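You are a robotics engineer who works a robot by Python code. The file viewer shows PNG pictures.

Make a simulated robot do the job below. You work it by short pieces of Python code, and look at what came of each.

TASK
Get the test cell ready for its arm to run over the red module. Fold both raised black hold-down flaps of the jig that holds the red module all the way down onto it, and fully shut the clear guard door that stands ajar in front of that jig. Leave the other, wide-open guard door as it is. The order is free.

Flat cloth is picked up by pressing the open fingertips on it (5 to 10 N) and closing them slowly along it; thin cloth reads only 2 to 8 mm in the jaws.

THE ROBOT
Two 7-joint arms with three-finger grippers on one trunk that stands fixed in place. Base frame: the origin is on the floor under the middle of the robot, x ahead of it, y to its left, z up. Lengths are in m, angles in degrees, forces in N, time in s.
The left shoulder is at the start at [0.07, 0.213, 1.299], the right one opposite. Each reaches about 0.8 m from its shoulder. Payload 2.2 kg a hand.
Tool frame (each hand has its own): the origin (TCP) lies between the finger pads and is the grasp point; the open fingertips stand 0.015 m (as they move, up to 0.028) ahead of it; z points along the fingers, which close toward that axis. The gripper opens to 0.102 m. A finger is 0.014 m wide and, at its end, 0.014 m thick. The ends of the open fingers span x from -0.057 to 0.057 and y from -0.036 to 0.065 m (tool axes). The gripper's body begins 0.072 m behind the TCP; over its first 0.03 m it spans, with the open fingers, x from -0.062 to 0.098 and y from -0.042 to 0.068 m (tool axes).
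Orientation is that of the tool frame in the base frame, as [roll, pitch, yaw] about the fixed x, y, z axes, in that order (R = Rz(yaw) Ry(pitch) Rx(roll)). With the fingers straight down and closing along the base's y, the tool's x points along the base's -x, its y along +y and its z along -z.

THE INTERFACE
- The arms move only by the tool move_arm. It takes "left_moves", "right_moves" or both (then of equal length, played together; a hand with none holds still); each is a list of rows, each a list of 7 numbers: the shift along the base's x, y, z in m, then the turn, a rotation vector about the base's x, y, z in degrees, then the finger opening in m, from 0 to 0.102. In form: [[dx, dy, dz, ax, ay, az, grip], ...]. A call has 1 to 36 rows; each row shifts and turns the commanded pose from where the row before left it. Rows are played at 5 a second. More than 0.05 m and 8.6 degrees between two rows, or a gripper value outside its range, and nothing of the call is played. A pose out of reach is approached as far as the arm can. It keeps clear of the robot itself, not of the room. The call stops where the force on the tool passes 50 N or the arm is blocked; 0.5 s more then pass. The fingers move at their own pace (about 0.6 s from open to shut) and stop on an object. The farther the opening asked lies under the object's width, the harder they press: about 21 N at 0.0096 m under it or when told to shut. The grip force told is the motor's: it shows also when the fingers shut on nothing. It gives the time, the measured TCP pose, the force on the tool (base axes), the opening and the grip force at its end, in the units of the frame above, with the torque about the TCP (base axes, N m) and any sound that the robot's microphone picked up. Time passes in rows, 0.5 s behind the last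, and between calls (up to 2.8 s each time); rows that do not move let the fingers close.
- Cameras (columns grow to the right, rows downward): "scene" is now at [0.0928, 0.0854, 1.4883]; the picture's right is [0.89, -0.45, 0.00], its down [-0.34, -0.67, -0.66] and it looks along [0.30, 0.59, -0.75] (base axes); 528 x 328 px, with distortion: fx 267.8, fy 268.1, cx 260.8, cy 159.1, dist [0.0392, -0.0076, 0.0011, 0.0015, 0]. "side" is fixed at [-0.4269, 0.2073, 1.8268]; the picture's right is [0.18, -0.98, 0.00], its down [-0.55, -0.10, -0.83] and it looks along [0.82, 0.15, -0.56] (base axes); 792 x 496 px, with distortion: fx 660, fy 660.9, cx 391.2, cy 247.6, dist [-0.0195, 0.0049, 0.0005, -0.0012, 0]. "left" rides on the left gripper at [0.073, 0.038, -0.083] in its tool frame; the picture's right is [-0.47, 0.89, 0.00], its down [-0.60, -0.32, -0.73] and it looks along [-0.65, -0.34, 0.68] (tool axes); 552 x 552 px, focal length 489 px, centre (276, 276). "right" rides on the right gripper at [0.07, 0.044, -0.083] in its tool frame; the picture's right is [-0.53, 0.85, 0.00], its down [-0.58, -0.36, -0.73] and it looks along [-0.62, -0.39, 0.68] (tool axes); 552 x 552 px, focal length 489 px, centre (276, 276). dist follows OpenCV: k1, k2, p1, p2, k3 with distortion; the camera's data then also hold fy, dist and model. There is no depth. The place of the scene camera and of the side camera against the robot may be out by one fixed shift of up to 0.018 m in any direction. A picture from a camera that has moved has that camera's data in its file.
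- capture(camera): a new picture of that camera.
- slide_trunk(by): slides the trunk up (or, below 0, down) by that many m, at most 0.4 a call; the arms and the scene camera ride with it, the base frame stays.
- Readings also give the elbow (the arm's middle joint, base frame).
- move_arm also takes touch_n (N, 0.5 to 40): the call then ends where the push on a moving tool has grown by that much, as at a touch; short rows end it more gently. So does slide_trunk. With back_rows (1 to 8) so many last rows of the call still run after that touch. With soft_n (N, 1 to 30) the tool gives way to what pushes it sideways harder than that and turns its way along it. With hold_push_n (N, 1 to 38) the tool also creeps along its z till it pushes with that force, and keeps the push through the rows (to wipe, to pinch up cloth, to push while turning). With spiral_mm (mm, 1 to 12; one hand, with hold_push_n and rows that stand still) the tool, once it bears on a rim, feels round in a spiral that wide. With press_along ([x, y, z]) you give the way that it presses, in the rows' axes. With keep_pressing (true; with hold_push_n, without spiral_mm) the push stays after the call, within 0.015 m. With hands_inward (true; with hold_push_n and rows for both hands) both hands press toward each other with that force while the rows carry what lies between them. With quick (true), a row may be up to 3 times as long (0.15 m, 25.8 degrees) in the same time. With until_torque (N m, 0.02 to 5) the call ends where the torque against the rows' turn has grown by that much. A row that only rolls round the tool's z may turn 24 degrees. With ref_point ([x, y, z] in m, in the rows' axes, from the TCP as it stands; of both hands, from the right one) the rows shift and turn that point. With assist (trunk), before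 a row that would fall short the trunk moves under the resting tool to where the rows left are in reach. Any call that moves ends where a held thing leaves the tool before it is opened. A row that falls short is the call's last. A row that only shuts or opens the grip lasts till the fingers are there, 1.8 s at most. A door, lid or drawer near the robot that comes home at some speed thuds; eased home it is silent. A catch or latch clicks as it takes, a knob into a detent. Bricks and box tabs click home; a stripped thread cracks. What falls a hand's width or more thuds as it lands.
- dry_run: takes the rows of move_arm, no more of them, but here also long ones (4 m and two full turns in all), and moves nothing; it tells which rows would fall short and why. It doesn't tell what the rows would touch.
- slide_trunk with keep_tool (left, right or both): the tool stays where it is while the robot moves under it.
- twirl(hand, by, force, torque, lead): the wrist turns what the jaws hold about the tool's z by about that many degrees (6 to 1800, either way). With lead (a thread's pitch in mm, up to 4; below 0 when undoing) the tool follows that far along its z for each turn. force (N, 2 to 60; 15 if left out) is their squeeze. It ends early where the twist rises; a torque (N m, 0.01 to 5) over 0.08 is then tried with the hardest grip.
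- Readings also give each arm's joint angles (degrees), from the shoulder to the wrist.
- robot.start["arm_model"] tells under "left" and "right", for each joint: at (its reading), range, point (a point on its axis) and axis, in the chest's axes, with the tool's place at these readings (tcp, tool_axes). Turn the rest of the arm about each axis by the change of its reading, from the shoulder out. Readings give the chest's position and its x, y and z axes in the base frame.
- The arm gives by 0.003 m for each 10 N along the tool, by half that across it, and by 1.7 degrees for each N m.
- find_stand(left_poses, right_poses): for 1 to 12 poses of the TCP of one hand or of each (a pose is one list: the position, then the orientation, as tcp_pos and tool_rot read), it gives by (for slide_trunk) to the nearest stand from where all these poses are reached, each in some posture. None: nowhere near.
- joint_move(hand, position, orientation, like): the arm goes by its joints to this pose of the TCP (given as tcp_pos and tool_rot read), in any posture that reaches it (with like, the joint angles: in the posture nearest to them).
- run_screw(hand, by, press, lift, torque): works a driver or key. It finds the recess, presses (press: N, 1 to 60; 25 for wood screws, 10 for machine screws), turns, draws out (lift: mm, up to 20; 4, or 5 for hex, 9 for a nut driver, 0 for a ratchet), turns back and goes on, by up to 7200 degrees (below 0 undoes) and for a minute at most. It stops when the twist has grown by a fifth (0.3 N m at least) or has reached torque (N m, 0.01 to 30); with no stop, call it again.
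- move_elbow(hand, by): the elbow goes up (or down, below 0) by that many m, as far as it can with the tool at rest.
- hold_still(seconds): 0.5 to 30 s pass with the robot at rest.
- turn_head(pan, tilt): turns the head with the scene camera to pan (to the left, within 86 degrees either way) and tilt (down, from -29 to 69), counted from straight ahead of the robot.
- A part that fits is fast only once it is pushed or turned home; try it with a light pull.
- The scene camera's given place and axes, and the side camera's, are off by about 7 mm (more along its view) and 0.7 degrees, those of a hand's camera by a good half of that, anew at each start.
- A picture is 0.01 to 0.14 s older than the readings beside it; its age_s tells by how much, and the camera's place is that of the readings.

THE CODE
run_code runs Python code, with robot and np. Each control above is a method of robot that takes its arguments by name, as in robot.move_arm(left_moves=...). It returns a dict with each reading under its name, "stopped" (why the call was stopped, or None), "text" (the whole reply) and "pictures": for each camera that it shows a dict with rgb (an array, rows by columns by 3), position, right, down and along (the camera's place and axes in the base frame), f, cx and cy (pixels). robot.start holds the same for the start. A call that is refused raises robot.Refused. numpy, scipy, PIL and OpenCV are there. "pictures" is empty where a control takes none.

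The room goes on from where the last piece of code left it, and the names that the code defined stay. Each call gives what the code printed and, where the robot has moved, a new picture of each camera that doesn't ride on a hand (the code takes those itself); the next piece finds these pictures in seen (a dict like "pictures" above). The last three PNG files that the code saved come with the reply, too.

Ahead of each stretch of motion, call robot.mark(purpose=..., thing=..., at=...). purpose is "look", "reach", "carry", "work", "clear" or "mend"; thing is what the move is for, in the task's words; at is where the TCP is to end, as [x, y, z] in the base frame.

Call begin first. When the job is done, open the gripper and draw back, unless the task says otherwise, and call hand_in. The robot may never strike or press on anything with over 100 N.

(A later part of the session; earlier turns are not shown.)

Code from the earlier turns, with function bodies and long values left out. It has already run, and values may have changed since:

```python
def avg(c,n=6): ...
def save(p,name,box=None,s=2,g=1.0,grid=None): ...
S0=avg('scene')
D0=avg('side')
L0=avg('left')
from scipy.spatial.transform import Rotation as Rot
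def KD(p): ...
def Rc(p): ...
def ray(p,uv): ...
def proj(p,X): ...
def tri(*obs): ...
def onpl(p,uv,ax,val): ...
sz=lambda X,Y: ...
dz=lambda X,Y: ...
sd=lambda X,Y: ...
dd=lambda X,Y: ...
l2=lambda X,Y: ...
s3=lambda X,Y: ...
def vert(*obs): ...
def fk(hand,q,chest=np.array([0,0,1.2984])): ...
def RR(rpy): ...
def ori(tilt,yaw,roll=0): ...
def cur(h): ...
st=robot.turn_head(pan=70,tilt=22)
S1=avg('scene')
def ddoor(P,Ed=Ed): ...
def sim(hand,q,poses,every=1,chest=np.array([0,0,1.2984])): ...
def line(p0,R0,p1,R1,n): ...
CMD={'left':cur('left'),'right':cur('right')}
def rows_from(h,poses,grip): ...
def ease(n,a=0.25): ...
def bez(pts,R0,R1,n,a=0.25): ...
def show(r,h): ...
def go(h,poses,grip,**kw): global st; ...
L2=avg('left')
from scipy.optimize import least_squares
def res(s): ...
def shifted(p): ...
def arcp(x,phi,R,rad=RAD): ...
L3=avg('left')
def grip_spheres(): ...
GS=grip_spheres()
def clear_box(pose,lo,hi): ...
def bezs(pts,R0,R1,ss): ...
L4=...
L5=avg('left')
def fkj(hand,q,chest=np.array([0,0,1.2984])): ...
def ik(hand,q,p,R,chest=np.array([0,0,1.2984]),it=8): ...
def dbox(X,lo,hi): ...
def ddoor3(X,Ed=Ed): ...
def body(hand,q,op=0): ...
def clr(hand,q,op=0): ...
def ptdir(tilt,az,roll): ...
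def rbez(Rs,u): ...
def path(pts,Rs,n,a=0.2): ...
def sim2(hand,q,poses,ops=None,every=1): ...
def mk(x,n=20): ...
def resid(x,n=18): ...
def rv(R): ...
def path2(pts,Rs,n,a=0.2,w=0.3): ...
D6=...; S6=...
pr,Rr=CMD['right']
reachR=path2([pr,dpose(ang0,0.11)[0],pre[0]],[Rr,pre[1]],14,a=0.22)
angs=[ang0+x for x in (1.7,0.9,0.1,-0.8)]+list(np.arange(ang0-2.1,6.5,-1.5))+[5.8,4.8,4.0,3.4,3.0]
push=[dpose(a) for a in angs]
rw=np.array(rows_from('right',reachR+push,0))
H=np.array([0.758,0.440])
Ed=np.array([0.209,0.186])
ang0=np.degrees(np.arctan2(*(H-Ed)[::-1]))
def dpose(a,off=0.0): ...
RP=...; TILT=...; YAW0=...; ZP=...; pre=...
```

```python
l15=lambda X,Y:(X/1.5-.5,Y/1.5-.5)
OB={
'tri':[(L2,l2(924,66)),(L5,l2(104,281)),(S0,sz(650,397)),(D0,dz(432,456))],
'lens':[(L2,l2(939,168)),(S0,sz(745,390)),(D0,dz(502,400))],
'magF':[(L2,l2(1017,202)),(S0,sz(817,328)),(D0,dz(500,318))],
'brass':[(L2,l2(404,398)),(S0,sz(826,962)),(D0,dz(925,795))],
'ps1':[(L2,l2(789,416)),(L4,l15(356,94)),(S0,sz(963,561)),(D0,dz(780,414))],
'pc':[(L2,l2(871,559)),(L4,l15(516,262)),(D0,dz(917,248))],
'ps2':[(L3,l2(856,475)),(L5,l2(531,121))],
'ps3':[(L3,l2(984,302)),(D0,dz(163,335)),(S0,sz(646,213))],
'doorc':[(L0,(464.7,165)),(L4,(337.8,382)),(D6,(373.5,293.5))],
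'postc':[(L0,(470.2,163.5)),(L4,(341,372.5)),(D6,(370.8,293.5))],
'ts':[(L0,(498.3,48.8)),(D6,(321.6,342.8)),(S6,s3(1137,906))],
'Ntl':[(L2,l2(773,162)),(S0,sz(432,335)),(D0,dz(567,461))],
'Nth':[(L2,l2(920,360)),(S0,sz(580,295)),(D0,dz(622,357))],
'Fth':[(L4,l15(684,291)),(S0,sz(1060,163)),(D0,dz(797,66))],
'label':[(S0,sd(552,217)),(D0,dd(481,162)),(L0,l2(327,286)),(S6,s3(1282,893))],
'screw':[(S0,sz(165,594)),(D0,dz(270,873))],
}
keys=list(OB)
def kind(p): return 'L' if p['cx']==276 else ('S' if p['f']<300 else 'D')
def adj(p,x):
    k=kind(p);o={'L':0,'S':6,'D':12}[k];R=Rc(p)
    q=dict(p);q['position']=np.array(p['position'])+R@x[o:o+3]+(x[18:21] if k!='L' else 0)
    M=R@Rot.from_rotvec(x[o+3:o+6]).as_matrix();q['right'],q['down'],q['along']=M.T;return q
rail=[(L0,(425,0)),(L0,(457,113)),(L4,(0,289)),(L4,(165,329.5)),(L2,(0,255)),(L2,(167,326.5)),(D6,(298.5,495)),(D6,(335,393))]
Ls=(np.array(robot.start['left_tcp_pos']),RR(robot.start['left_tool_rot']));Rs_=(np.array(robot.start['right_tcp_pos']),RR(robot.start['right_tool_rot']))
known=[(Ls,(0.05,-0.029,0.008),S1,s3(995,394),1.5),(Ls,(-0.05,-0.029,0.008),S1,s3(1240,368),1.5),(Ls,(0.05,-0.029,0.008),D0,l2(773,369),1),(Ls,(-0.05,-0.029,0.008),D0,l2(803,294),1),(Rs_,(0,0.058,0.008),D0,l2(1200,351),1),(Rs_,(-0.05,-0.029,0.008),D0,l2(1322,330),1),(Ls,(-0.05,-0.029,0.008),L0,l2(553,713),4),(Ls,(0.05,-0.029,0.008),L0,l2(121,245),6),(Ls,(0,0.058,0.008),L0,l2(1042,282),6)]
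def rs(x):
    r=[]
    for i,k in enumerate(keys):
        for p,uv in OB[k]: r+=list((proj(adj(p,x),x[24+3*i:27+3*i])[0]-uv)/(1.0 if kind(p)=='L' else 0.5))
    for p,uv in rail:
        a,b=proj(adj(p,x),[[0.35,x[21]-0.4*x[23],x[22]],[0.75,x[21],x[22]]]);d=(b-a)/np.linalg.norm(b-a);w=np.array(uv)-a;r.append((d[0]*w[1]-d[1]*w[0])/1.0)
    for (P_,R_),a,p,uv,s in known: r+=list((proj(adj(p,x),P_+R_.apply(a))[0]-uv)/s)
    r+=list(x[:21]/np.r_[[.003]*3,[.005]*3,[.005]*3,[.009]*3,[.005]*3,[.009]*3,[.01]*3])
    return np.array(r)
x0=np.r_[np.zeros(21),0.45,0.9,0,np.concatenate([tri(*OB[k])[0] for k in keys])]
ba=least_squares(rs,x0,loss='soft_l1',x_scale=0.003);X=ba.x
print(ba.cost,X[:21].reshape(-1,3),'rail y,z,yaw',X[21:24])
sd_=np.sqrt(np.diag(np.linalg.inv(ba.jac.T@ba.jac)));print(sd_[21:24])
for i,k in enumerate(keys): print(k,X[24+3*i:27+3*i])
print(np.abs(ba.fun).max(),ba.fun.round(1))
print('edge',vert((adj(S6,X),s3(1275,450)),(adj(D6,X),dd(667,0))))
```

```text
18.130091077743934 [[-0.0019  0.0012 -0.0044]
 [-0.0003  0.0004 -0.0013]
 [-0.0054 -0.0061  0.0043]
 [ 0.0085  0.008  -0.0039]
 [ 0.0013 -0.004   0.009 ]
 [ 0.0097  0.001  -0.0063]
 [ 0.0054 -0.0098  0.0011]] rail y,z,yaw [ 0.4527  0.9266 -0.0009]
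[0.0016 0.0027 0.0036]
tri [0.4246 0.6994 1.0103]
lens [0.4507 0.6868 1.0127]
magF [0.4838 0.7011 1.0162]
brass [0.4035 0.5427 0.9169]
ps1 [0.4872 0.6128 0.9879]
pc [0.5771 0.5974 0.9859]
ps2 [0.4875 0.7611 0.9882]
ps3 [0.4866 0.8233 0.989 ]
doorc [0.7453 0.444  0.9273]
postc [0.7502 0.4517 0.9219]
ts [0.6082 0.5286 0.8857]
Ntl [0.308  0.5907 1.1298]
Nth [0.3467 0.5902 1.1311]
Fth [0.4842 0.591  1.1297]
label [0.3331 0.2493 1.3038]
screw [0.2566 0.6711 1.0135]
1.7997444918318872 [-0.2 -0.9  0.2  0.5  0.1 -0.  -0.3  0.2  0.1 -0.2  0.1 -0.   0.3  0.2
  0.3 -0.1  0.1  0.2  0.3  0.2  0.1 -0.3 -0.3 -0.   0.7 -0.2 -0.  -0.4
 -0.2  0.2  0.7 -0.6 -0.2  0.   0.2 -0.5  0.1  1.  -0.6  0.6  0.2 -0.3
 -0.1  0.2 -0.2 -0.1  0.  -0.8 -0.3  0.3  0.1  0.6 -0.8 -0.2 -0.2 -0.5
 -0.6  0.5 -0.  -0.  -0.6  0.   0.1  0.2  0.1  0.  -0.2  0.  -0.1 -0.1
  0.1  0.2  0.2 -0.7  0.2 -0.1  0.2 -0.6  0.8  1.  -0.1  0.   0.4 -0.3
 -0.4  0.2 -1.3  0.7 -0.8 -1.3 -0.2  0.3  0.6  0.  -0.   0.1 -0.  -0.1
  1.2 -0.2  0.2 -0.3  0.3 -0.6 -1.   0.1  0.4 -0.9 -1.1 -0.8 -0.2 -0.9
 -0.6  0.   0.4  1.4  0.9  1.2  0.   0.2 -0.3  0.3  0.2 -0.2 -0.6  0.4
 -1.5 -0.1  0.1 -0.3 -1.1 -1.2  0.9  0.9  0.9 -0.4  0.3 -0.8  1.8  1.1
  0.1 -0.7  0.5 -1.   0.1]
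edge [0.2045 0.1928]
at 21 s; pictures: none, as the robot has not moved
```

```python
import re
H=np.array([0.747,0.445]);Ed=np.array([0.2045,0.1928])
ang0=np.degrees(np.arctan2(*(H-Ed)[::-1]));print('angle',ang0)
for RP in [0.44,0.42,0.40,0.38]:
  for ZP,TILT,YAW0 in [(1.36,86,0),(1.33,88,0),(1.33,85,-4),(1.27,90,0)]:
    pre=dpose(ang0,0.02)
    rr=path2([pr,dpose(ang0,0.11)[0],pre[0]],[Rr,pre[1]],12,a=0.1)
    aa=[22,18,14,10,7,4,2,1,0]
    e0=dpose(0)
    ps=rr+[dpose(a) for a in aa]+[(e0[0]+[0,0.004*k,0],e0[1]) for k in range(1,10)]
    t=robot.dry_run(right_moves=rows_from('right',ps,0))['text']
    m=re.search(r'\(row (\d+): (.*?); short by ([\d.]+)',t)
    print(RP,ZP,TILT,YAW0,(round((int(m[1])-21)*0.004-float(m[3]),4),m[2]) if m else t)
```

```text
angle 24.9330000520105
0.44 1.36 86 0 (0.0, "the arm would meet the robot's body")
0.44 1.33 88 0 (0.009, 'joint 2 at its end (1 is at the shoulder)')
0.44 1.33 85 -4 (-0.008, "the arm would meet the robot's body")
0.44 1.27 90 0 (0.008, 'joint 2 at its end (1 is at the shoulder)')
0.42 1.36 86 0 (0.004, "the arm would meet the robot's body")
0.42 1.33 88 0 (0.01, 'joint 2, 7 at its end (1 is at the shoulder)')
0.42 1.33 85 -4 (0.0, "the arm would meet the robot's body")
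0.42 1.27 90 0 (0.01, 'joint 2, 7 at its end (1 is at the shoulder)')
0.4 1.36 86 0 (0.005, "the arm would meet the robot's body")
0.4 1.33 88 0 (0.01, 'joint 2 at its end (1 is at the shoulder)')
0.4 1.33 85 -4 (0.004, "the arm would meet the robot's body")
0.4 1.27 90 0 (0.009, 'joint 2 at its end (1 is at the shoulder)')
0.38 1.36 86 0 (0.007, 'joint 2 at its end (1 is at the shoulder)')
0.38 1.33 88 0 (0.008, 'joint 2 at its end (1 is at the shoulder)')
0.38 1.33 85 -4 (0.008, 'joint 2, 7 at its end (1 is at the shoulder)')
0.38 1.27 90 0 (0.008, 'joint 2 at its end (1 is at the shoulder)')
at 21 s; pictures: scene, side
```

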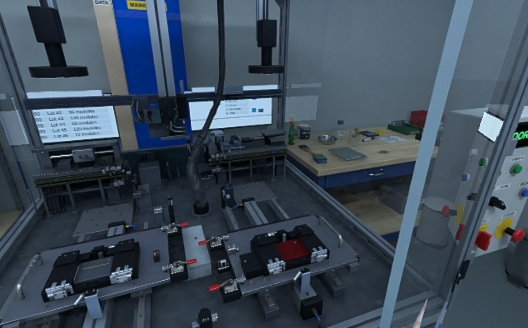

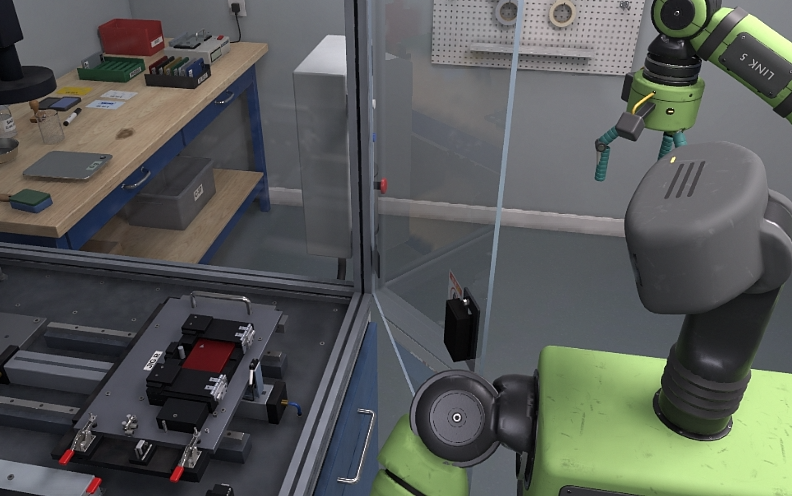

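```python
RP,ZP,TILT,YAW0=0.42,1.33,87,0
def dpose(a,off=0.0):
    t=np.radians(a);u=np.array([-np.cos(t),-np.sin(t),0]);nn=np.array([-np.sin(t),np.cos(t),0])
    R=ori(TILT,YAW0+max(a,0)*(18-YAW0)/25,35)
    C=np.r_[H,ZP]+RP*u-nn*(0.003+0.007+off)
    return (C-R.apply([0,0,0.0185]),R)
pre=dpose(ang0,0.018)
reachR=path2([pr,dpose(ang0,0.11)[0],pre[0]],[Rr,pre[1]],16,a=0.2)
angs=[ang0+x for x in (1.8,0.9,0.0,-1.0)]+list(np.linspace(ang0-2.3,7.0,11))+[5.7,4.6,3.7,3.0,2.6]
push=[dpose(a) for a in angs]
e0=dpose(0)
print(robot.dry_run(right_moves=rows_from('right',reachR+push[1::2]+[dpose(1),e0]+[(e0[0]+[0,0.004*k,0],e0[1]) for k in range(1,7)],0))['text'])
rw=np.array(rows_from('right',reachR+push,0));print(np.linalg.norm(rw[:,:3],axis=1).max(),np.linalg.norm(rw[:,3:6],axis=1).max())
print([round(float((ddoor3(p+R.apply(GS[:,:3]),Ed)-GS[:,3]).min()),3) for p,R in reachR])
q=sim('right',st['right_joint angles'],reachR+push+[dpose(1),e0],every=4)
if np.linalg.norm(rw[:,3:6],axis=1).max()<8.6 and robot.dry_run(right_moves=rows_from('right',reachR+push[1::2]+[dpose(1),e0,(e0[0]+[0,0.008,0],e0[1])],0))['text'].startswith('every'):
    robot.mark(purpose="reach",thing="ajar clear guard door",at=pre[0].tolist())
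    go('right',reachR,0.0)
    if st['stopped'] is None:
        robot.mark(purpose="work",thing="ajar clear guard door",at=e0[0].tolist())
        go('right',push,0.0)
    S7=avg('scene');D7=avg('side');R7=avg('right')
    save(S7,'s.png',s=3,g=0.7,grid=20);save(D7,'d.png',s=2,g=0.7,grid=50);save(R7,'r.png',s=1.5,g=0.7)
```

```text
right hand would fall short: row 32, 33, 34 (row 32: joint 2 at its end (1 is at the shoulder); short by 0.006 m and 0.0 degrees; no clear posture reaches the last pose from here; with assist the robot looks for a place from which the rows are in reach)
0.023100224769343435 7.241318836354593
[0.166, 0.162, 0.156, 0.15, 0.144, 0.139, 0.135, 0.125, 0.108, 0.091, 0.074, 0.058, 0.043, 0.03, 0.023, 0.02]
0 [0.414 0.007 1.43 ] [ 134.    4.  -88.   58.  -52.  115. -115.] el [ 0.287 -0.206  1.509] wr [0.415 0.004 1.644] err 0.000 door 0.410 0.266 0.262
4 [0.415 0.07  1.388] [ 124.    7.  -84.   65.  -46.   97. -107.] el [ 0.32  -0.222  1.469] wr [ 0.448 -0.003  1.586] err 0.000 door 0.420 0.285 0.206
8 [0.409 0.141 1.351] [ 109.   11.  -79.   77.  -42.   71. -103.] el [ 0.354 -0.245  1.4  ] wr [ 0.47  -0.008  1.491] err 0.000 door 0.428 0.299 0.138
12 [0.392 0.205 1.332] [  90.   11.  -75.   88.  -40.   43. -106.] el [ 0.371 -0.246  1.306] wr [0.461 0.009 1.38 ] err 0.000 door 0.428 0.280 0.073
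16 [0.382 0.23  1.331] [  82.    8.  -71.   89.  -39.   36. -111.] el [ 0.371 -0.228  1.265] wr [0.453 0.028 1.342] err 0.000 door 0.422 0.259 0.046
20 [0.368 0.256 1.331] [  84.    5.  -75.   91.  -42.   28. -106.] el [ 0.372 -0.214  1.276] wr [0.428 0.052 1.342] err 0.000 door 0.416 0.227 0.016
24 [0.351 0.299 1.331] [ 90.   0. -82.  91. -45.  15. -99.] el [ 0.372 -0.186  1.305] wr [0.394 0.09  1.342] err 0.000 door 0.401 0.179 0.007
28 [0.338 0.343 1.331] [ 98.  -7. -90.  89. -44.   3. -93.] el [ 0.363 -0.148  1.341] wr [0.365 0.131 1.342] err 0.000 door 0.376 0.129 0.007
32 [0.33  0.383 1.331] [105. -15. -95.  83. -40.  -5. -89.] el [ 0.345 -0.109  1.37 ] wr [0.343 0.17  1.342] err 0.000 door 0.339 0.085 0.004
36 [0.327 0.409 1.331] [109. -21. -98.  78. -36.  -9. -88.] el [ 0.33  -0.081  1.382] wr [0.33  0.196 1.342] err 0.000 door 0.308 0.056 0.009
37 [0.327 0.417 1.331] [110. -22. -99.  76. -35.  -9. -87.] el [ 0.325 -0.073  1.384] wr [0.327 0.203 1.342] err 0.000 door 0.299 0.048 0.005
t 25.0 stopped None
right_tcp_pos: [0.384, 0.2249, 1.3313]
right_tool_rot: [93.4, -34.8, -164.0]
right_contact_force: [-0.4, 0.4, -0.4]
right_ft_torque: [0.01, -0.01, 0.0]
right_width: 0.0001
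right_gripper_force: 20.3
right_joint angles: [82.4, 9.5, -72.6, 90.7, -38.3, 34.3, -110.8]
right_elbow: [0.3705, -0.2357, 1.2641]
right joints allow a turn about the tool's z of: [360.0, -80.0]
chest position: [0.0003, -0.0006, 1.2998]
t 29.3 stopped None
right_tcp_pos: [0.3291, 0.3971, 1.3318]
right_tool_rot: [93.3, -34.8, 180.0]
right_contact_force: [-0.1, -0.4, 0.5]
right_ft_torque: [-0.02, -0.05, -0.02]
right_width: 0.0001
right_gripper_force: 21.2
right_joint angles: [106.7, -18.0, -97.0, 80.6, -37.8, -7.8, -89.0]
right_elbow: [0.3343, -0.0916, 1.376]
right joints allow a turn about the tool's z of: [250.0, -70.0]
chest position: [0.0002, -0.0003, 1.2998]
at 29 s; pictures: scene, side, s.png, d.png, r.png
```

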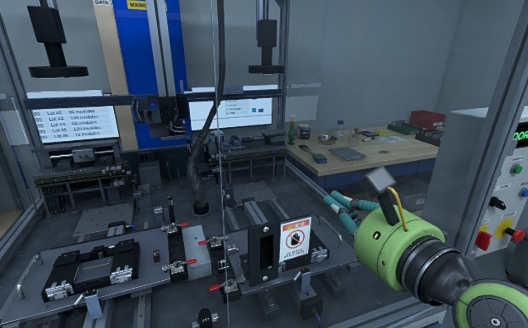

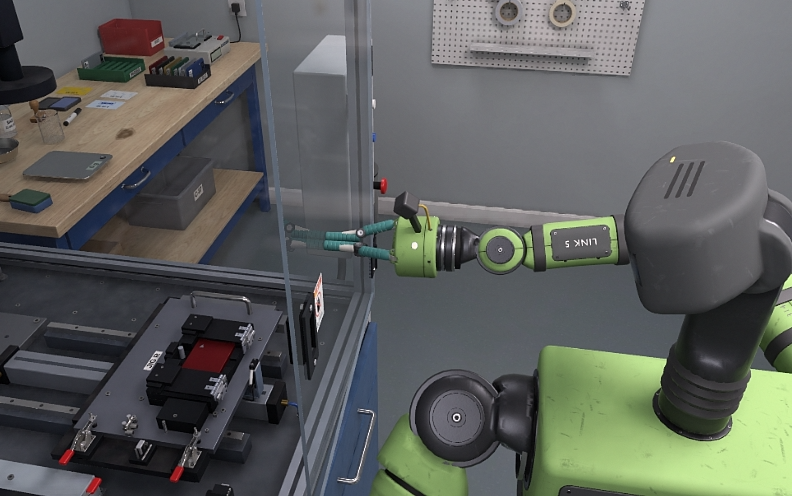

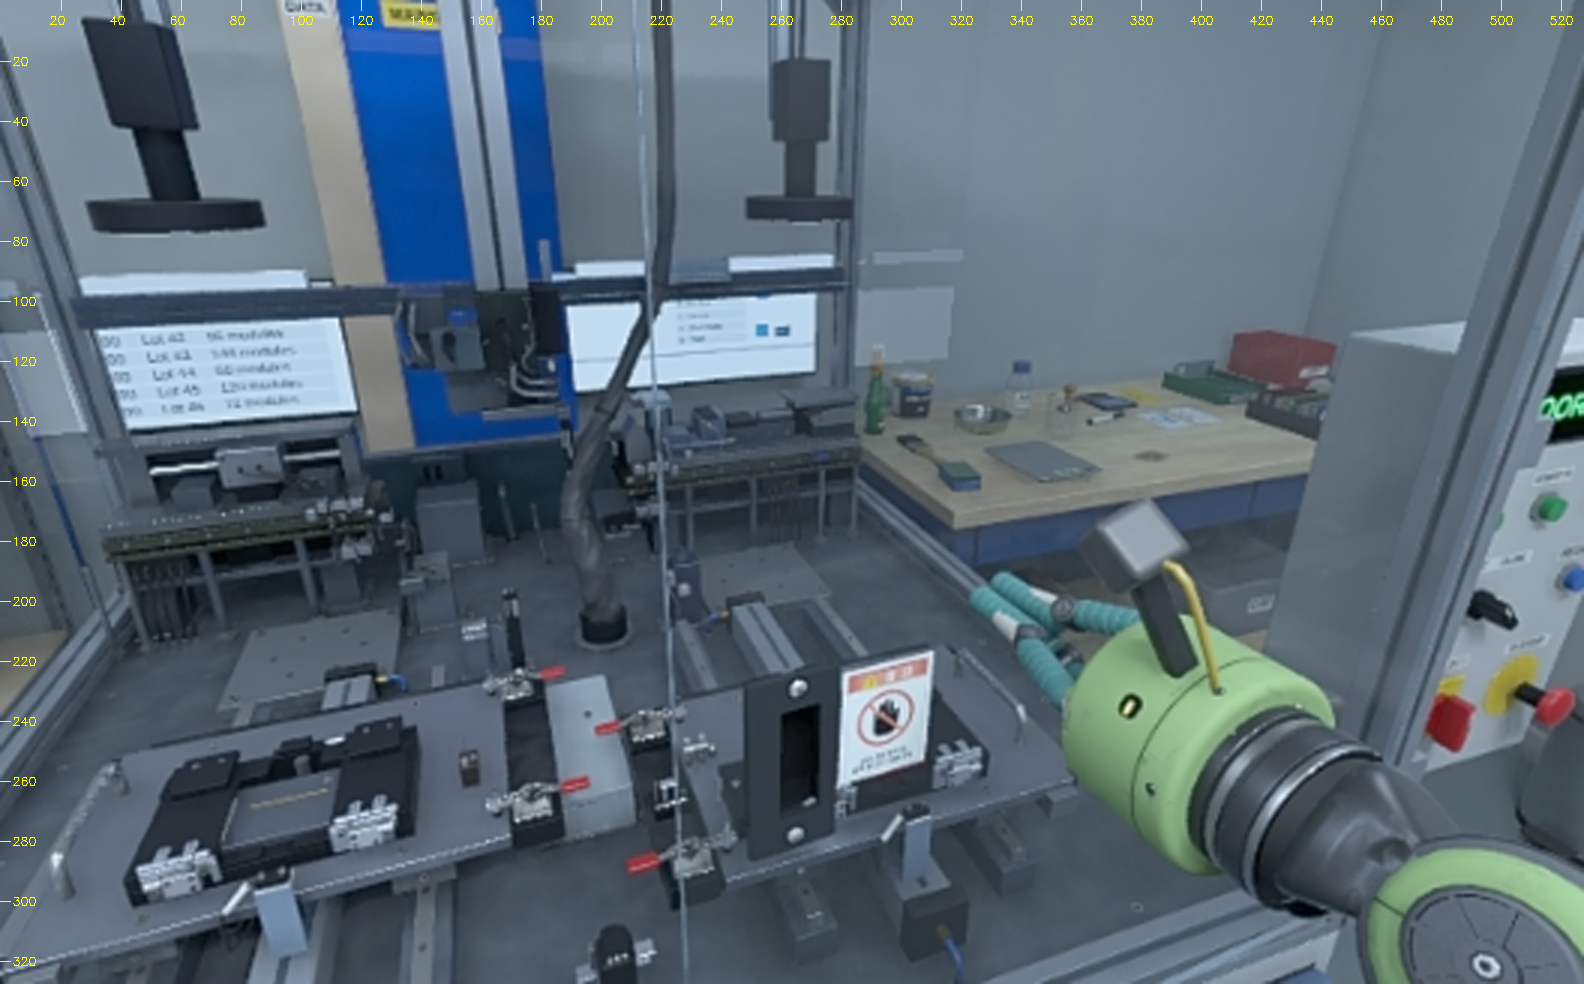

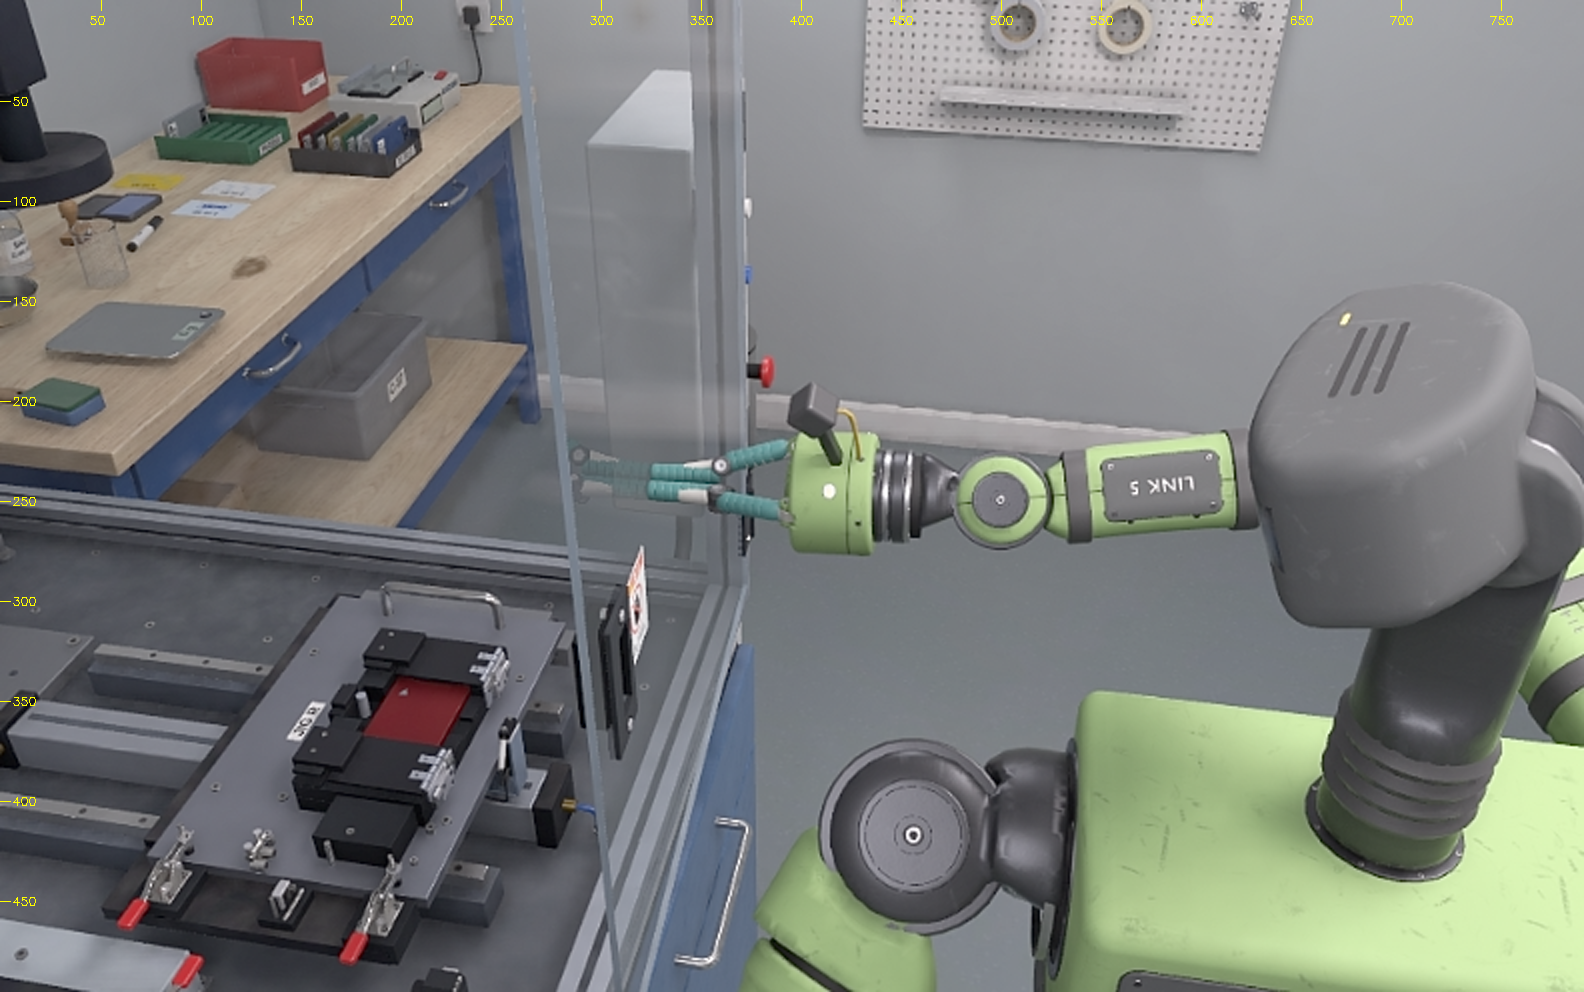

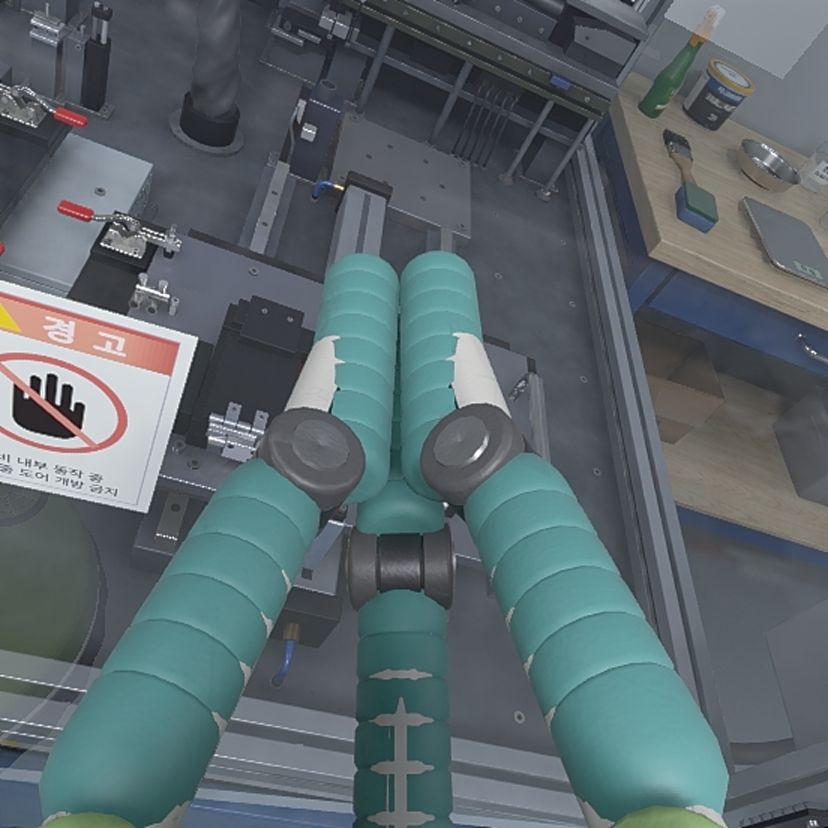

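```python
def edge_y(D):
    im=D['rgb'];ys=[]
    Da=adj(D,X)
    for v in range(60,340,10):
        pts=proj(Da,[[0.149,0.43,z] for z in np.linspace(1.0,1.8,30)]);u0=int(np.interp(v,pts[::-1,1],pts[::-1,0]))
        seg=im[v,u0-28:u0+28];ref=D6['rgb'][v,u0-28:u0+28]
        d=(seg[:,2]-seg[:,0])-(ref[:,2]-ref[:,0]);d=np.convolve(d,np.ones(5)/5,'same');k=d.argmax()
        if d[k]>12: ys.append(onpl(Da,(u0-28+k,v),0,0.149)[1])
    return np.median(ys),len(ys)
print('before',edge_y(D7))
pc,Rn=CMD['right']
steps=np.cumsum([0.002,0.003,0.003,0.0025,0.002]+[0.0015]*4+[0.001]*10)
fin=[(pc+[-0.001*min(1,s/0.02),s,0],Rot.from_rotvec((e0[1]*Rn.inv()).as_rotvec()*min(1,s/0.015))*Rn) for s in steps]
robot.mark(purpose="work",thing="ajar clear guard door",at=(e0[0]+[0,0.002,0]).tolist())
go('right',fin,0.0,touch_n=12)
S8=avg('scene');D8=avg('side');R8=avg('right')
print('after',edge_y(D8))
save(D8,'d.png',box=(230,180,450,496),s=4,g=0.7,grid=20)
```

```text
before (np.float64(0.41580604174006663), 22)
t 33.9 stopped None
right_tcp_pos: [0.3272, 0.4196, 1.3313]
right_tool_rot: [93.1, -35.1, 178.2]
right_contact_force: [-1.6, -8.9, -4.1]
right_ft_torque: [0.02, 0.02, -0.02]
right_width: 0.0001
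right_gripper_force: 20.6
right_joint angles: [104.3, -22.8, -94.8, 74.8, -14.4, -7.3, -114.4]
right_elbow: [0.3319, -0.0709, 1.3651]
right joints allow a turn about the tool's z of: [360.0, 0.0]
chest position: [0.0011, -0.0042, 1.2993]
heard: click, click
after (np.float64(0.44563297886457187), 15)
at 34 s; pictures: scene, side, d.png
```

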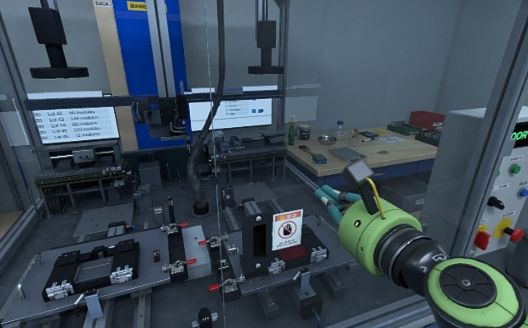

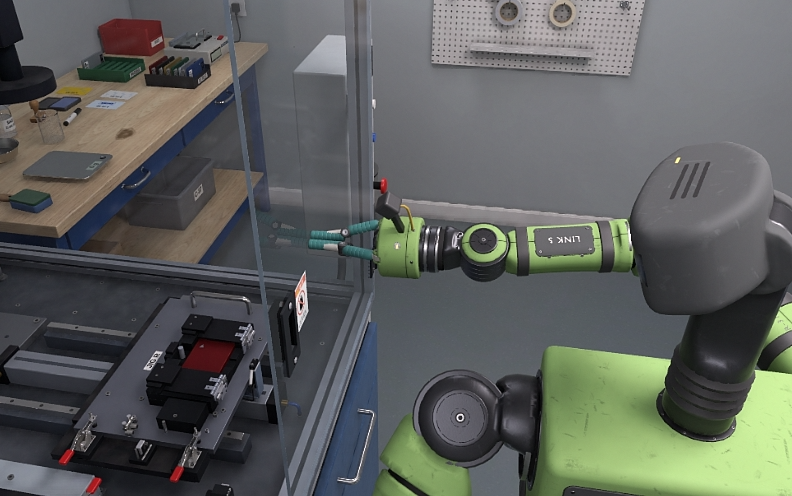

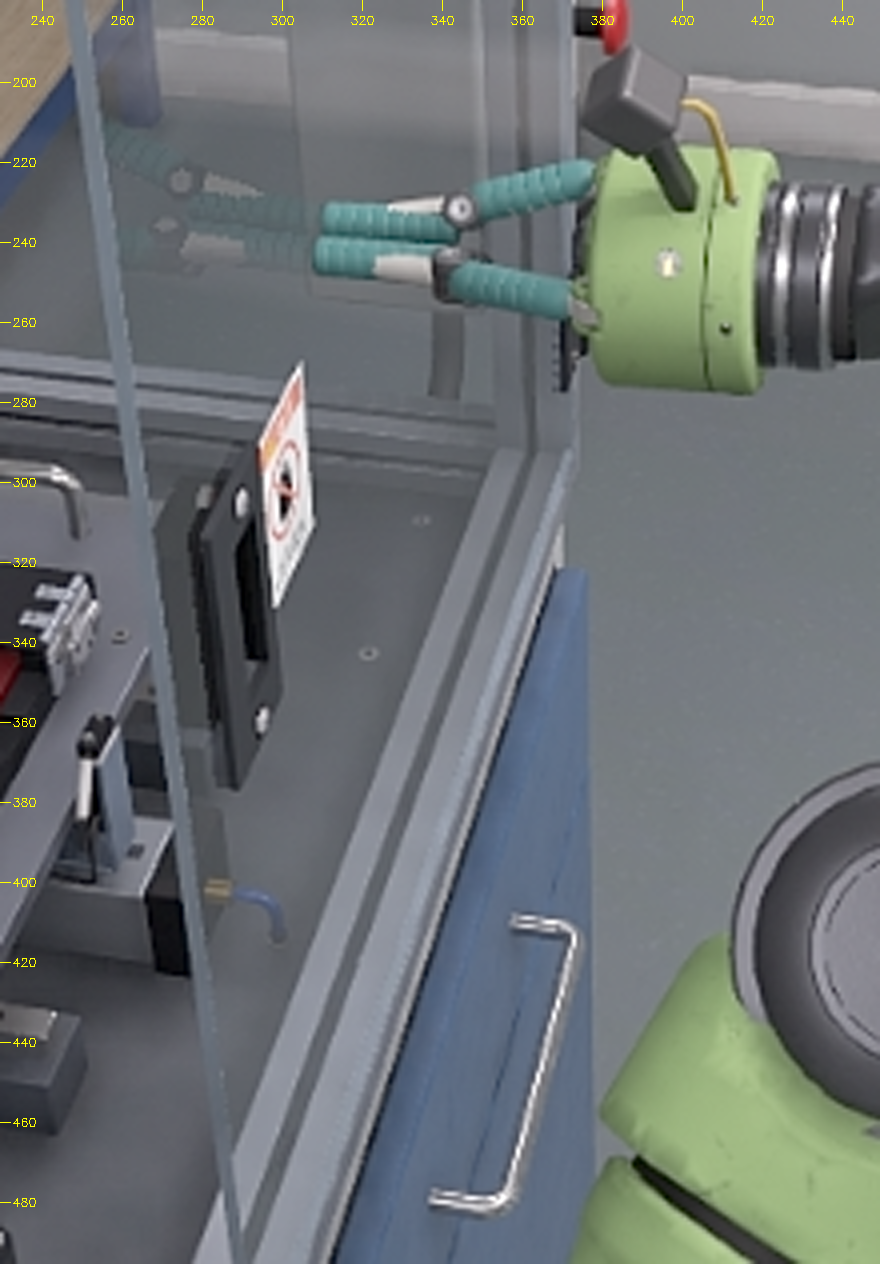

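```python
pc,Rn=CMD['right']
tgt=np.array([0.36,0.23,1.33])
back=path2([pc,pc+[0,-0.08,0],tgt],[Rn,Rn],9,a=0.3)
g=np.array([0,0,0,0.02,0.045,0.07,0.09,0.1,0.1])
print(robot.dry_run(right_moves=rows_from('right',back,g))['text'])
robot.mark(purpose="clear",thing="shut clear guard door",at=tgt.tolist())
go('right',back,g)
S9=avg('scene');D9=avg('side')
print('edge',edge_y(D9))
save(D9,'d.png',box=(130,250,400,496),s=4,g=0.65,grid=20)
save(S9,'s.png',s=3,g=0.7)
```

```text
every row is in reach
t 36.2 stopped None
right_tcp_pos: [0.3599, 0.2297, 1.3301]
right_tool_rot: [93.2, -35.0, 178.1]
right_contact_force: [0.5, 0.4, 0.0]
right_ft_torque: [0.01, -0.02, 0.0]
right_width: 0.0973
right_gripper_force: 0.1
right_joint angles: [102.7, 14.7, -94.6, 112.3, -15.2, -7.3, -118.4]
right_elbow: [0.364, -0.2606, 1.3631]
right joints allow a turn about the tool's z of: [360.0, -140.0]
chest position: [-0.0007, 0.0004, 1.2999]
edge (np.float64(0.44513655919717365), 16)
at 36 s; pictures: scene, side, d.png, s.png
```

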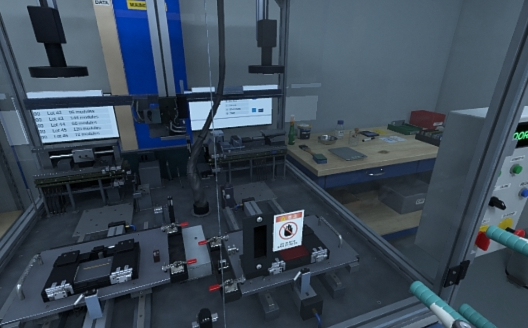

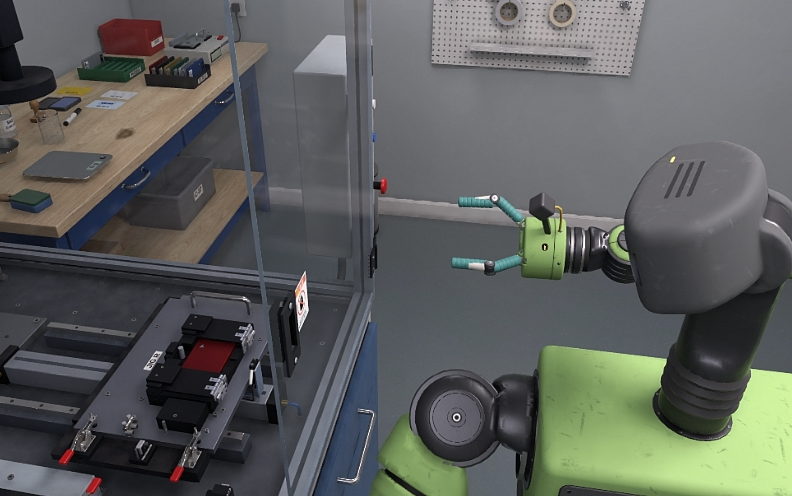

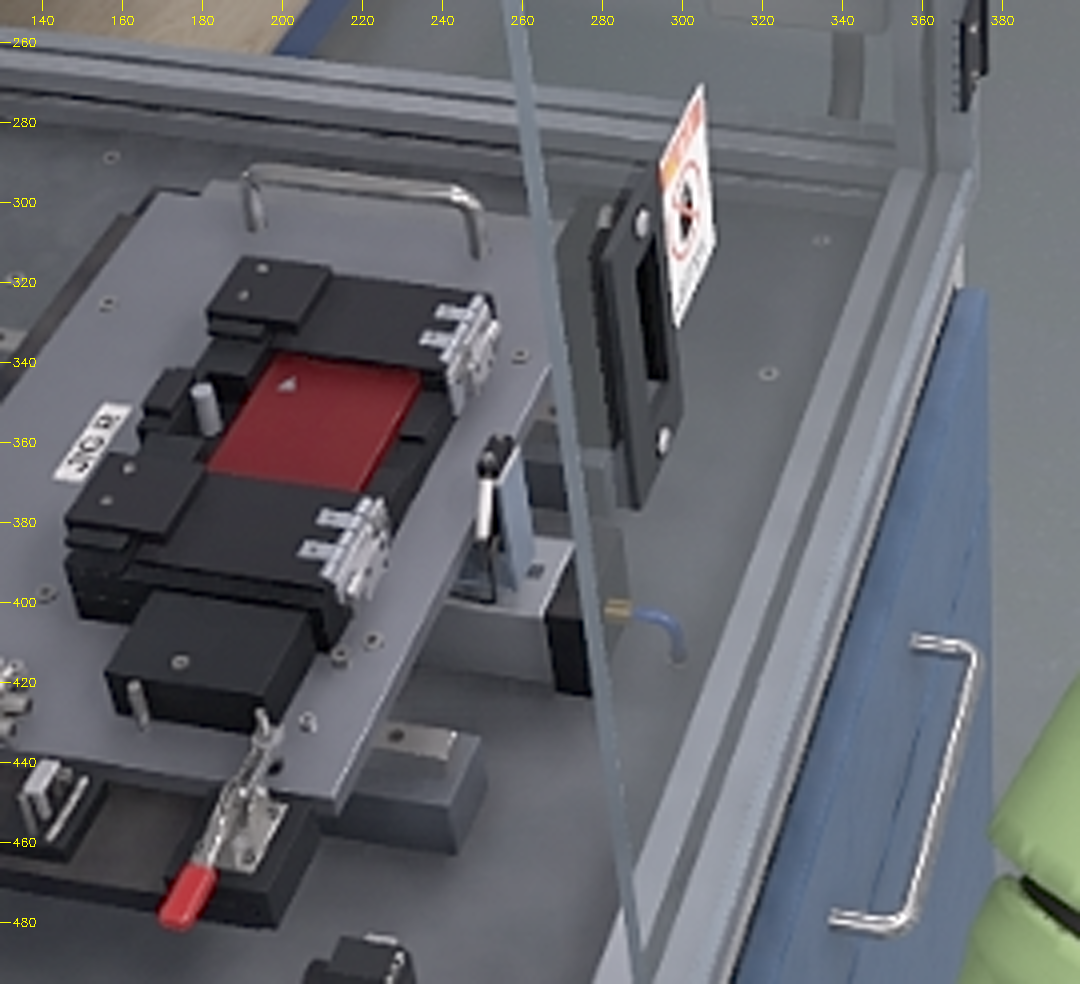

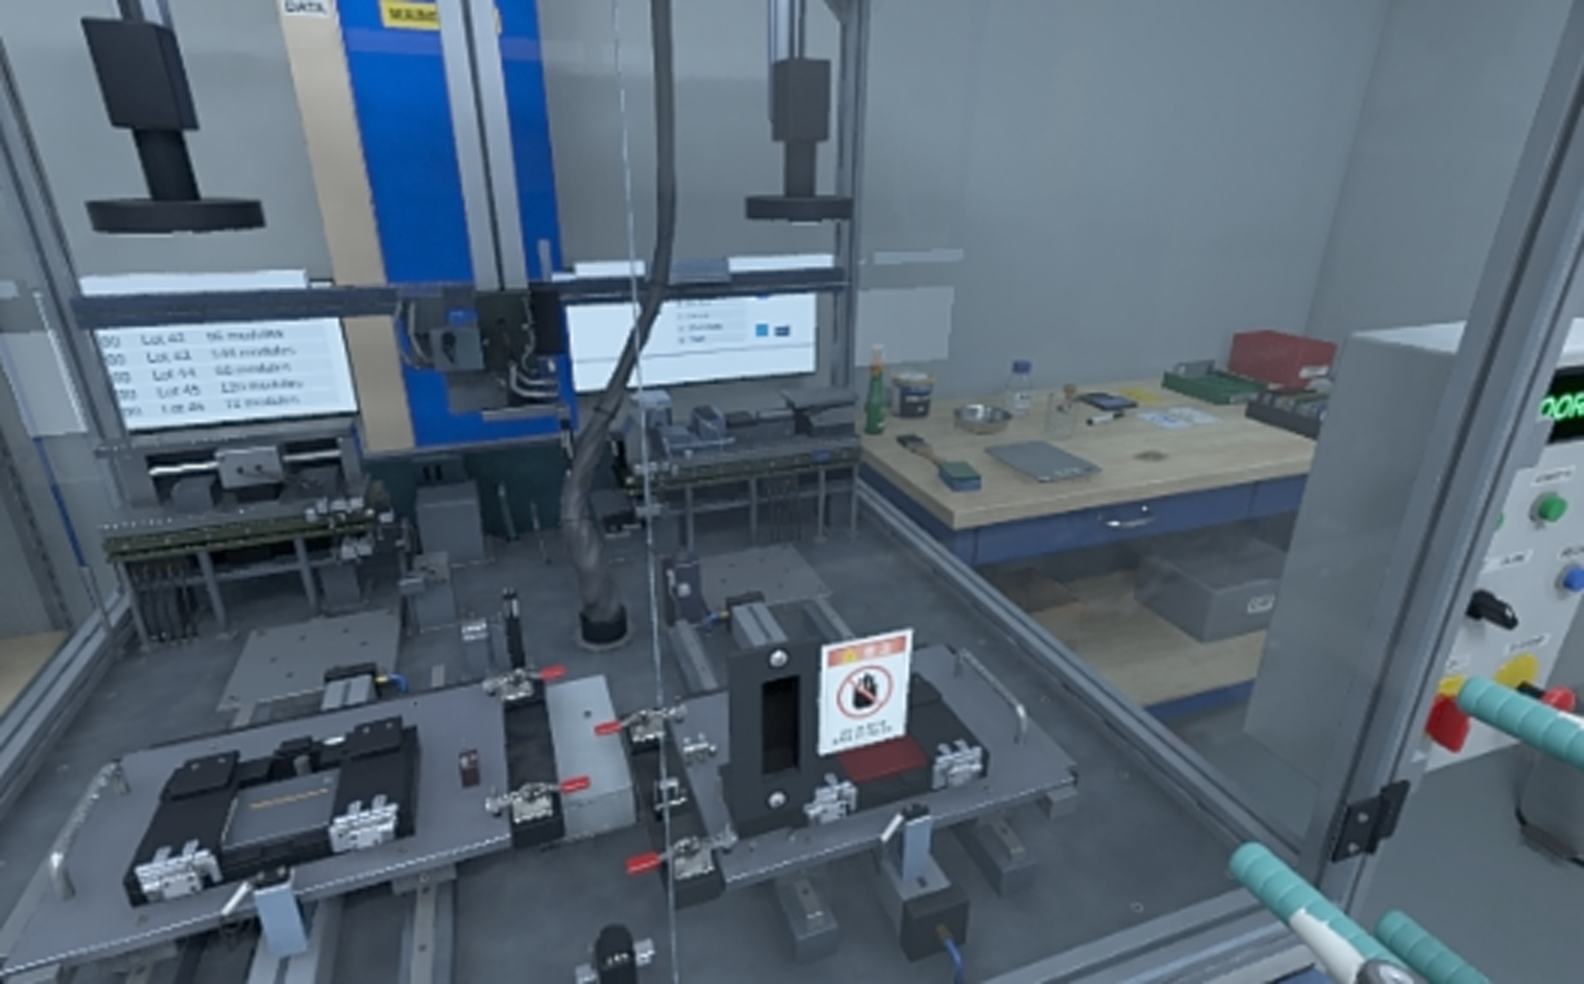

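Request:
hand_in()

```text
Handed in.
```

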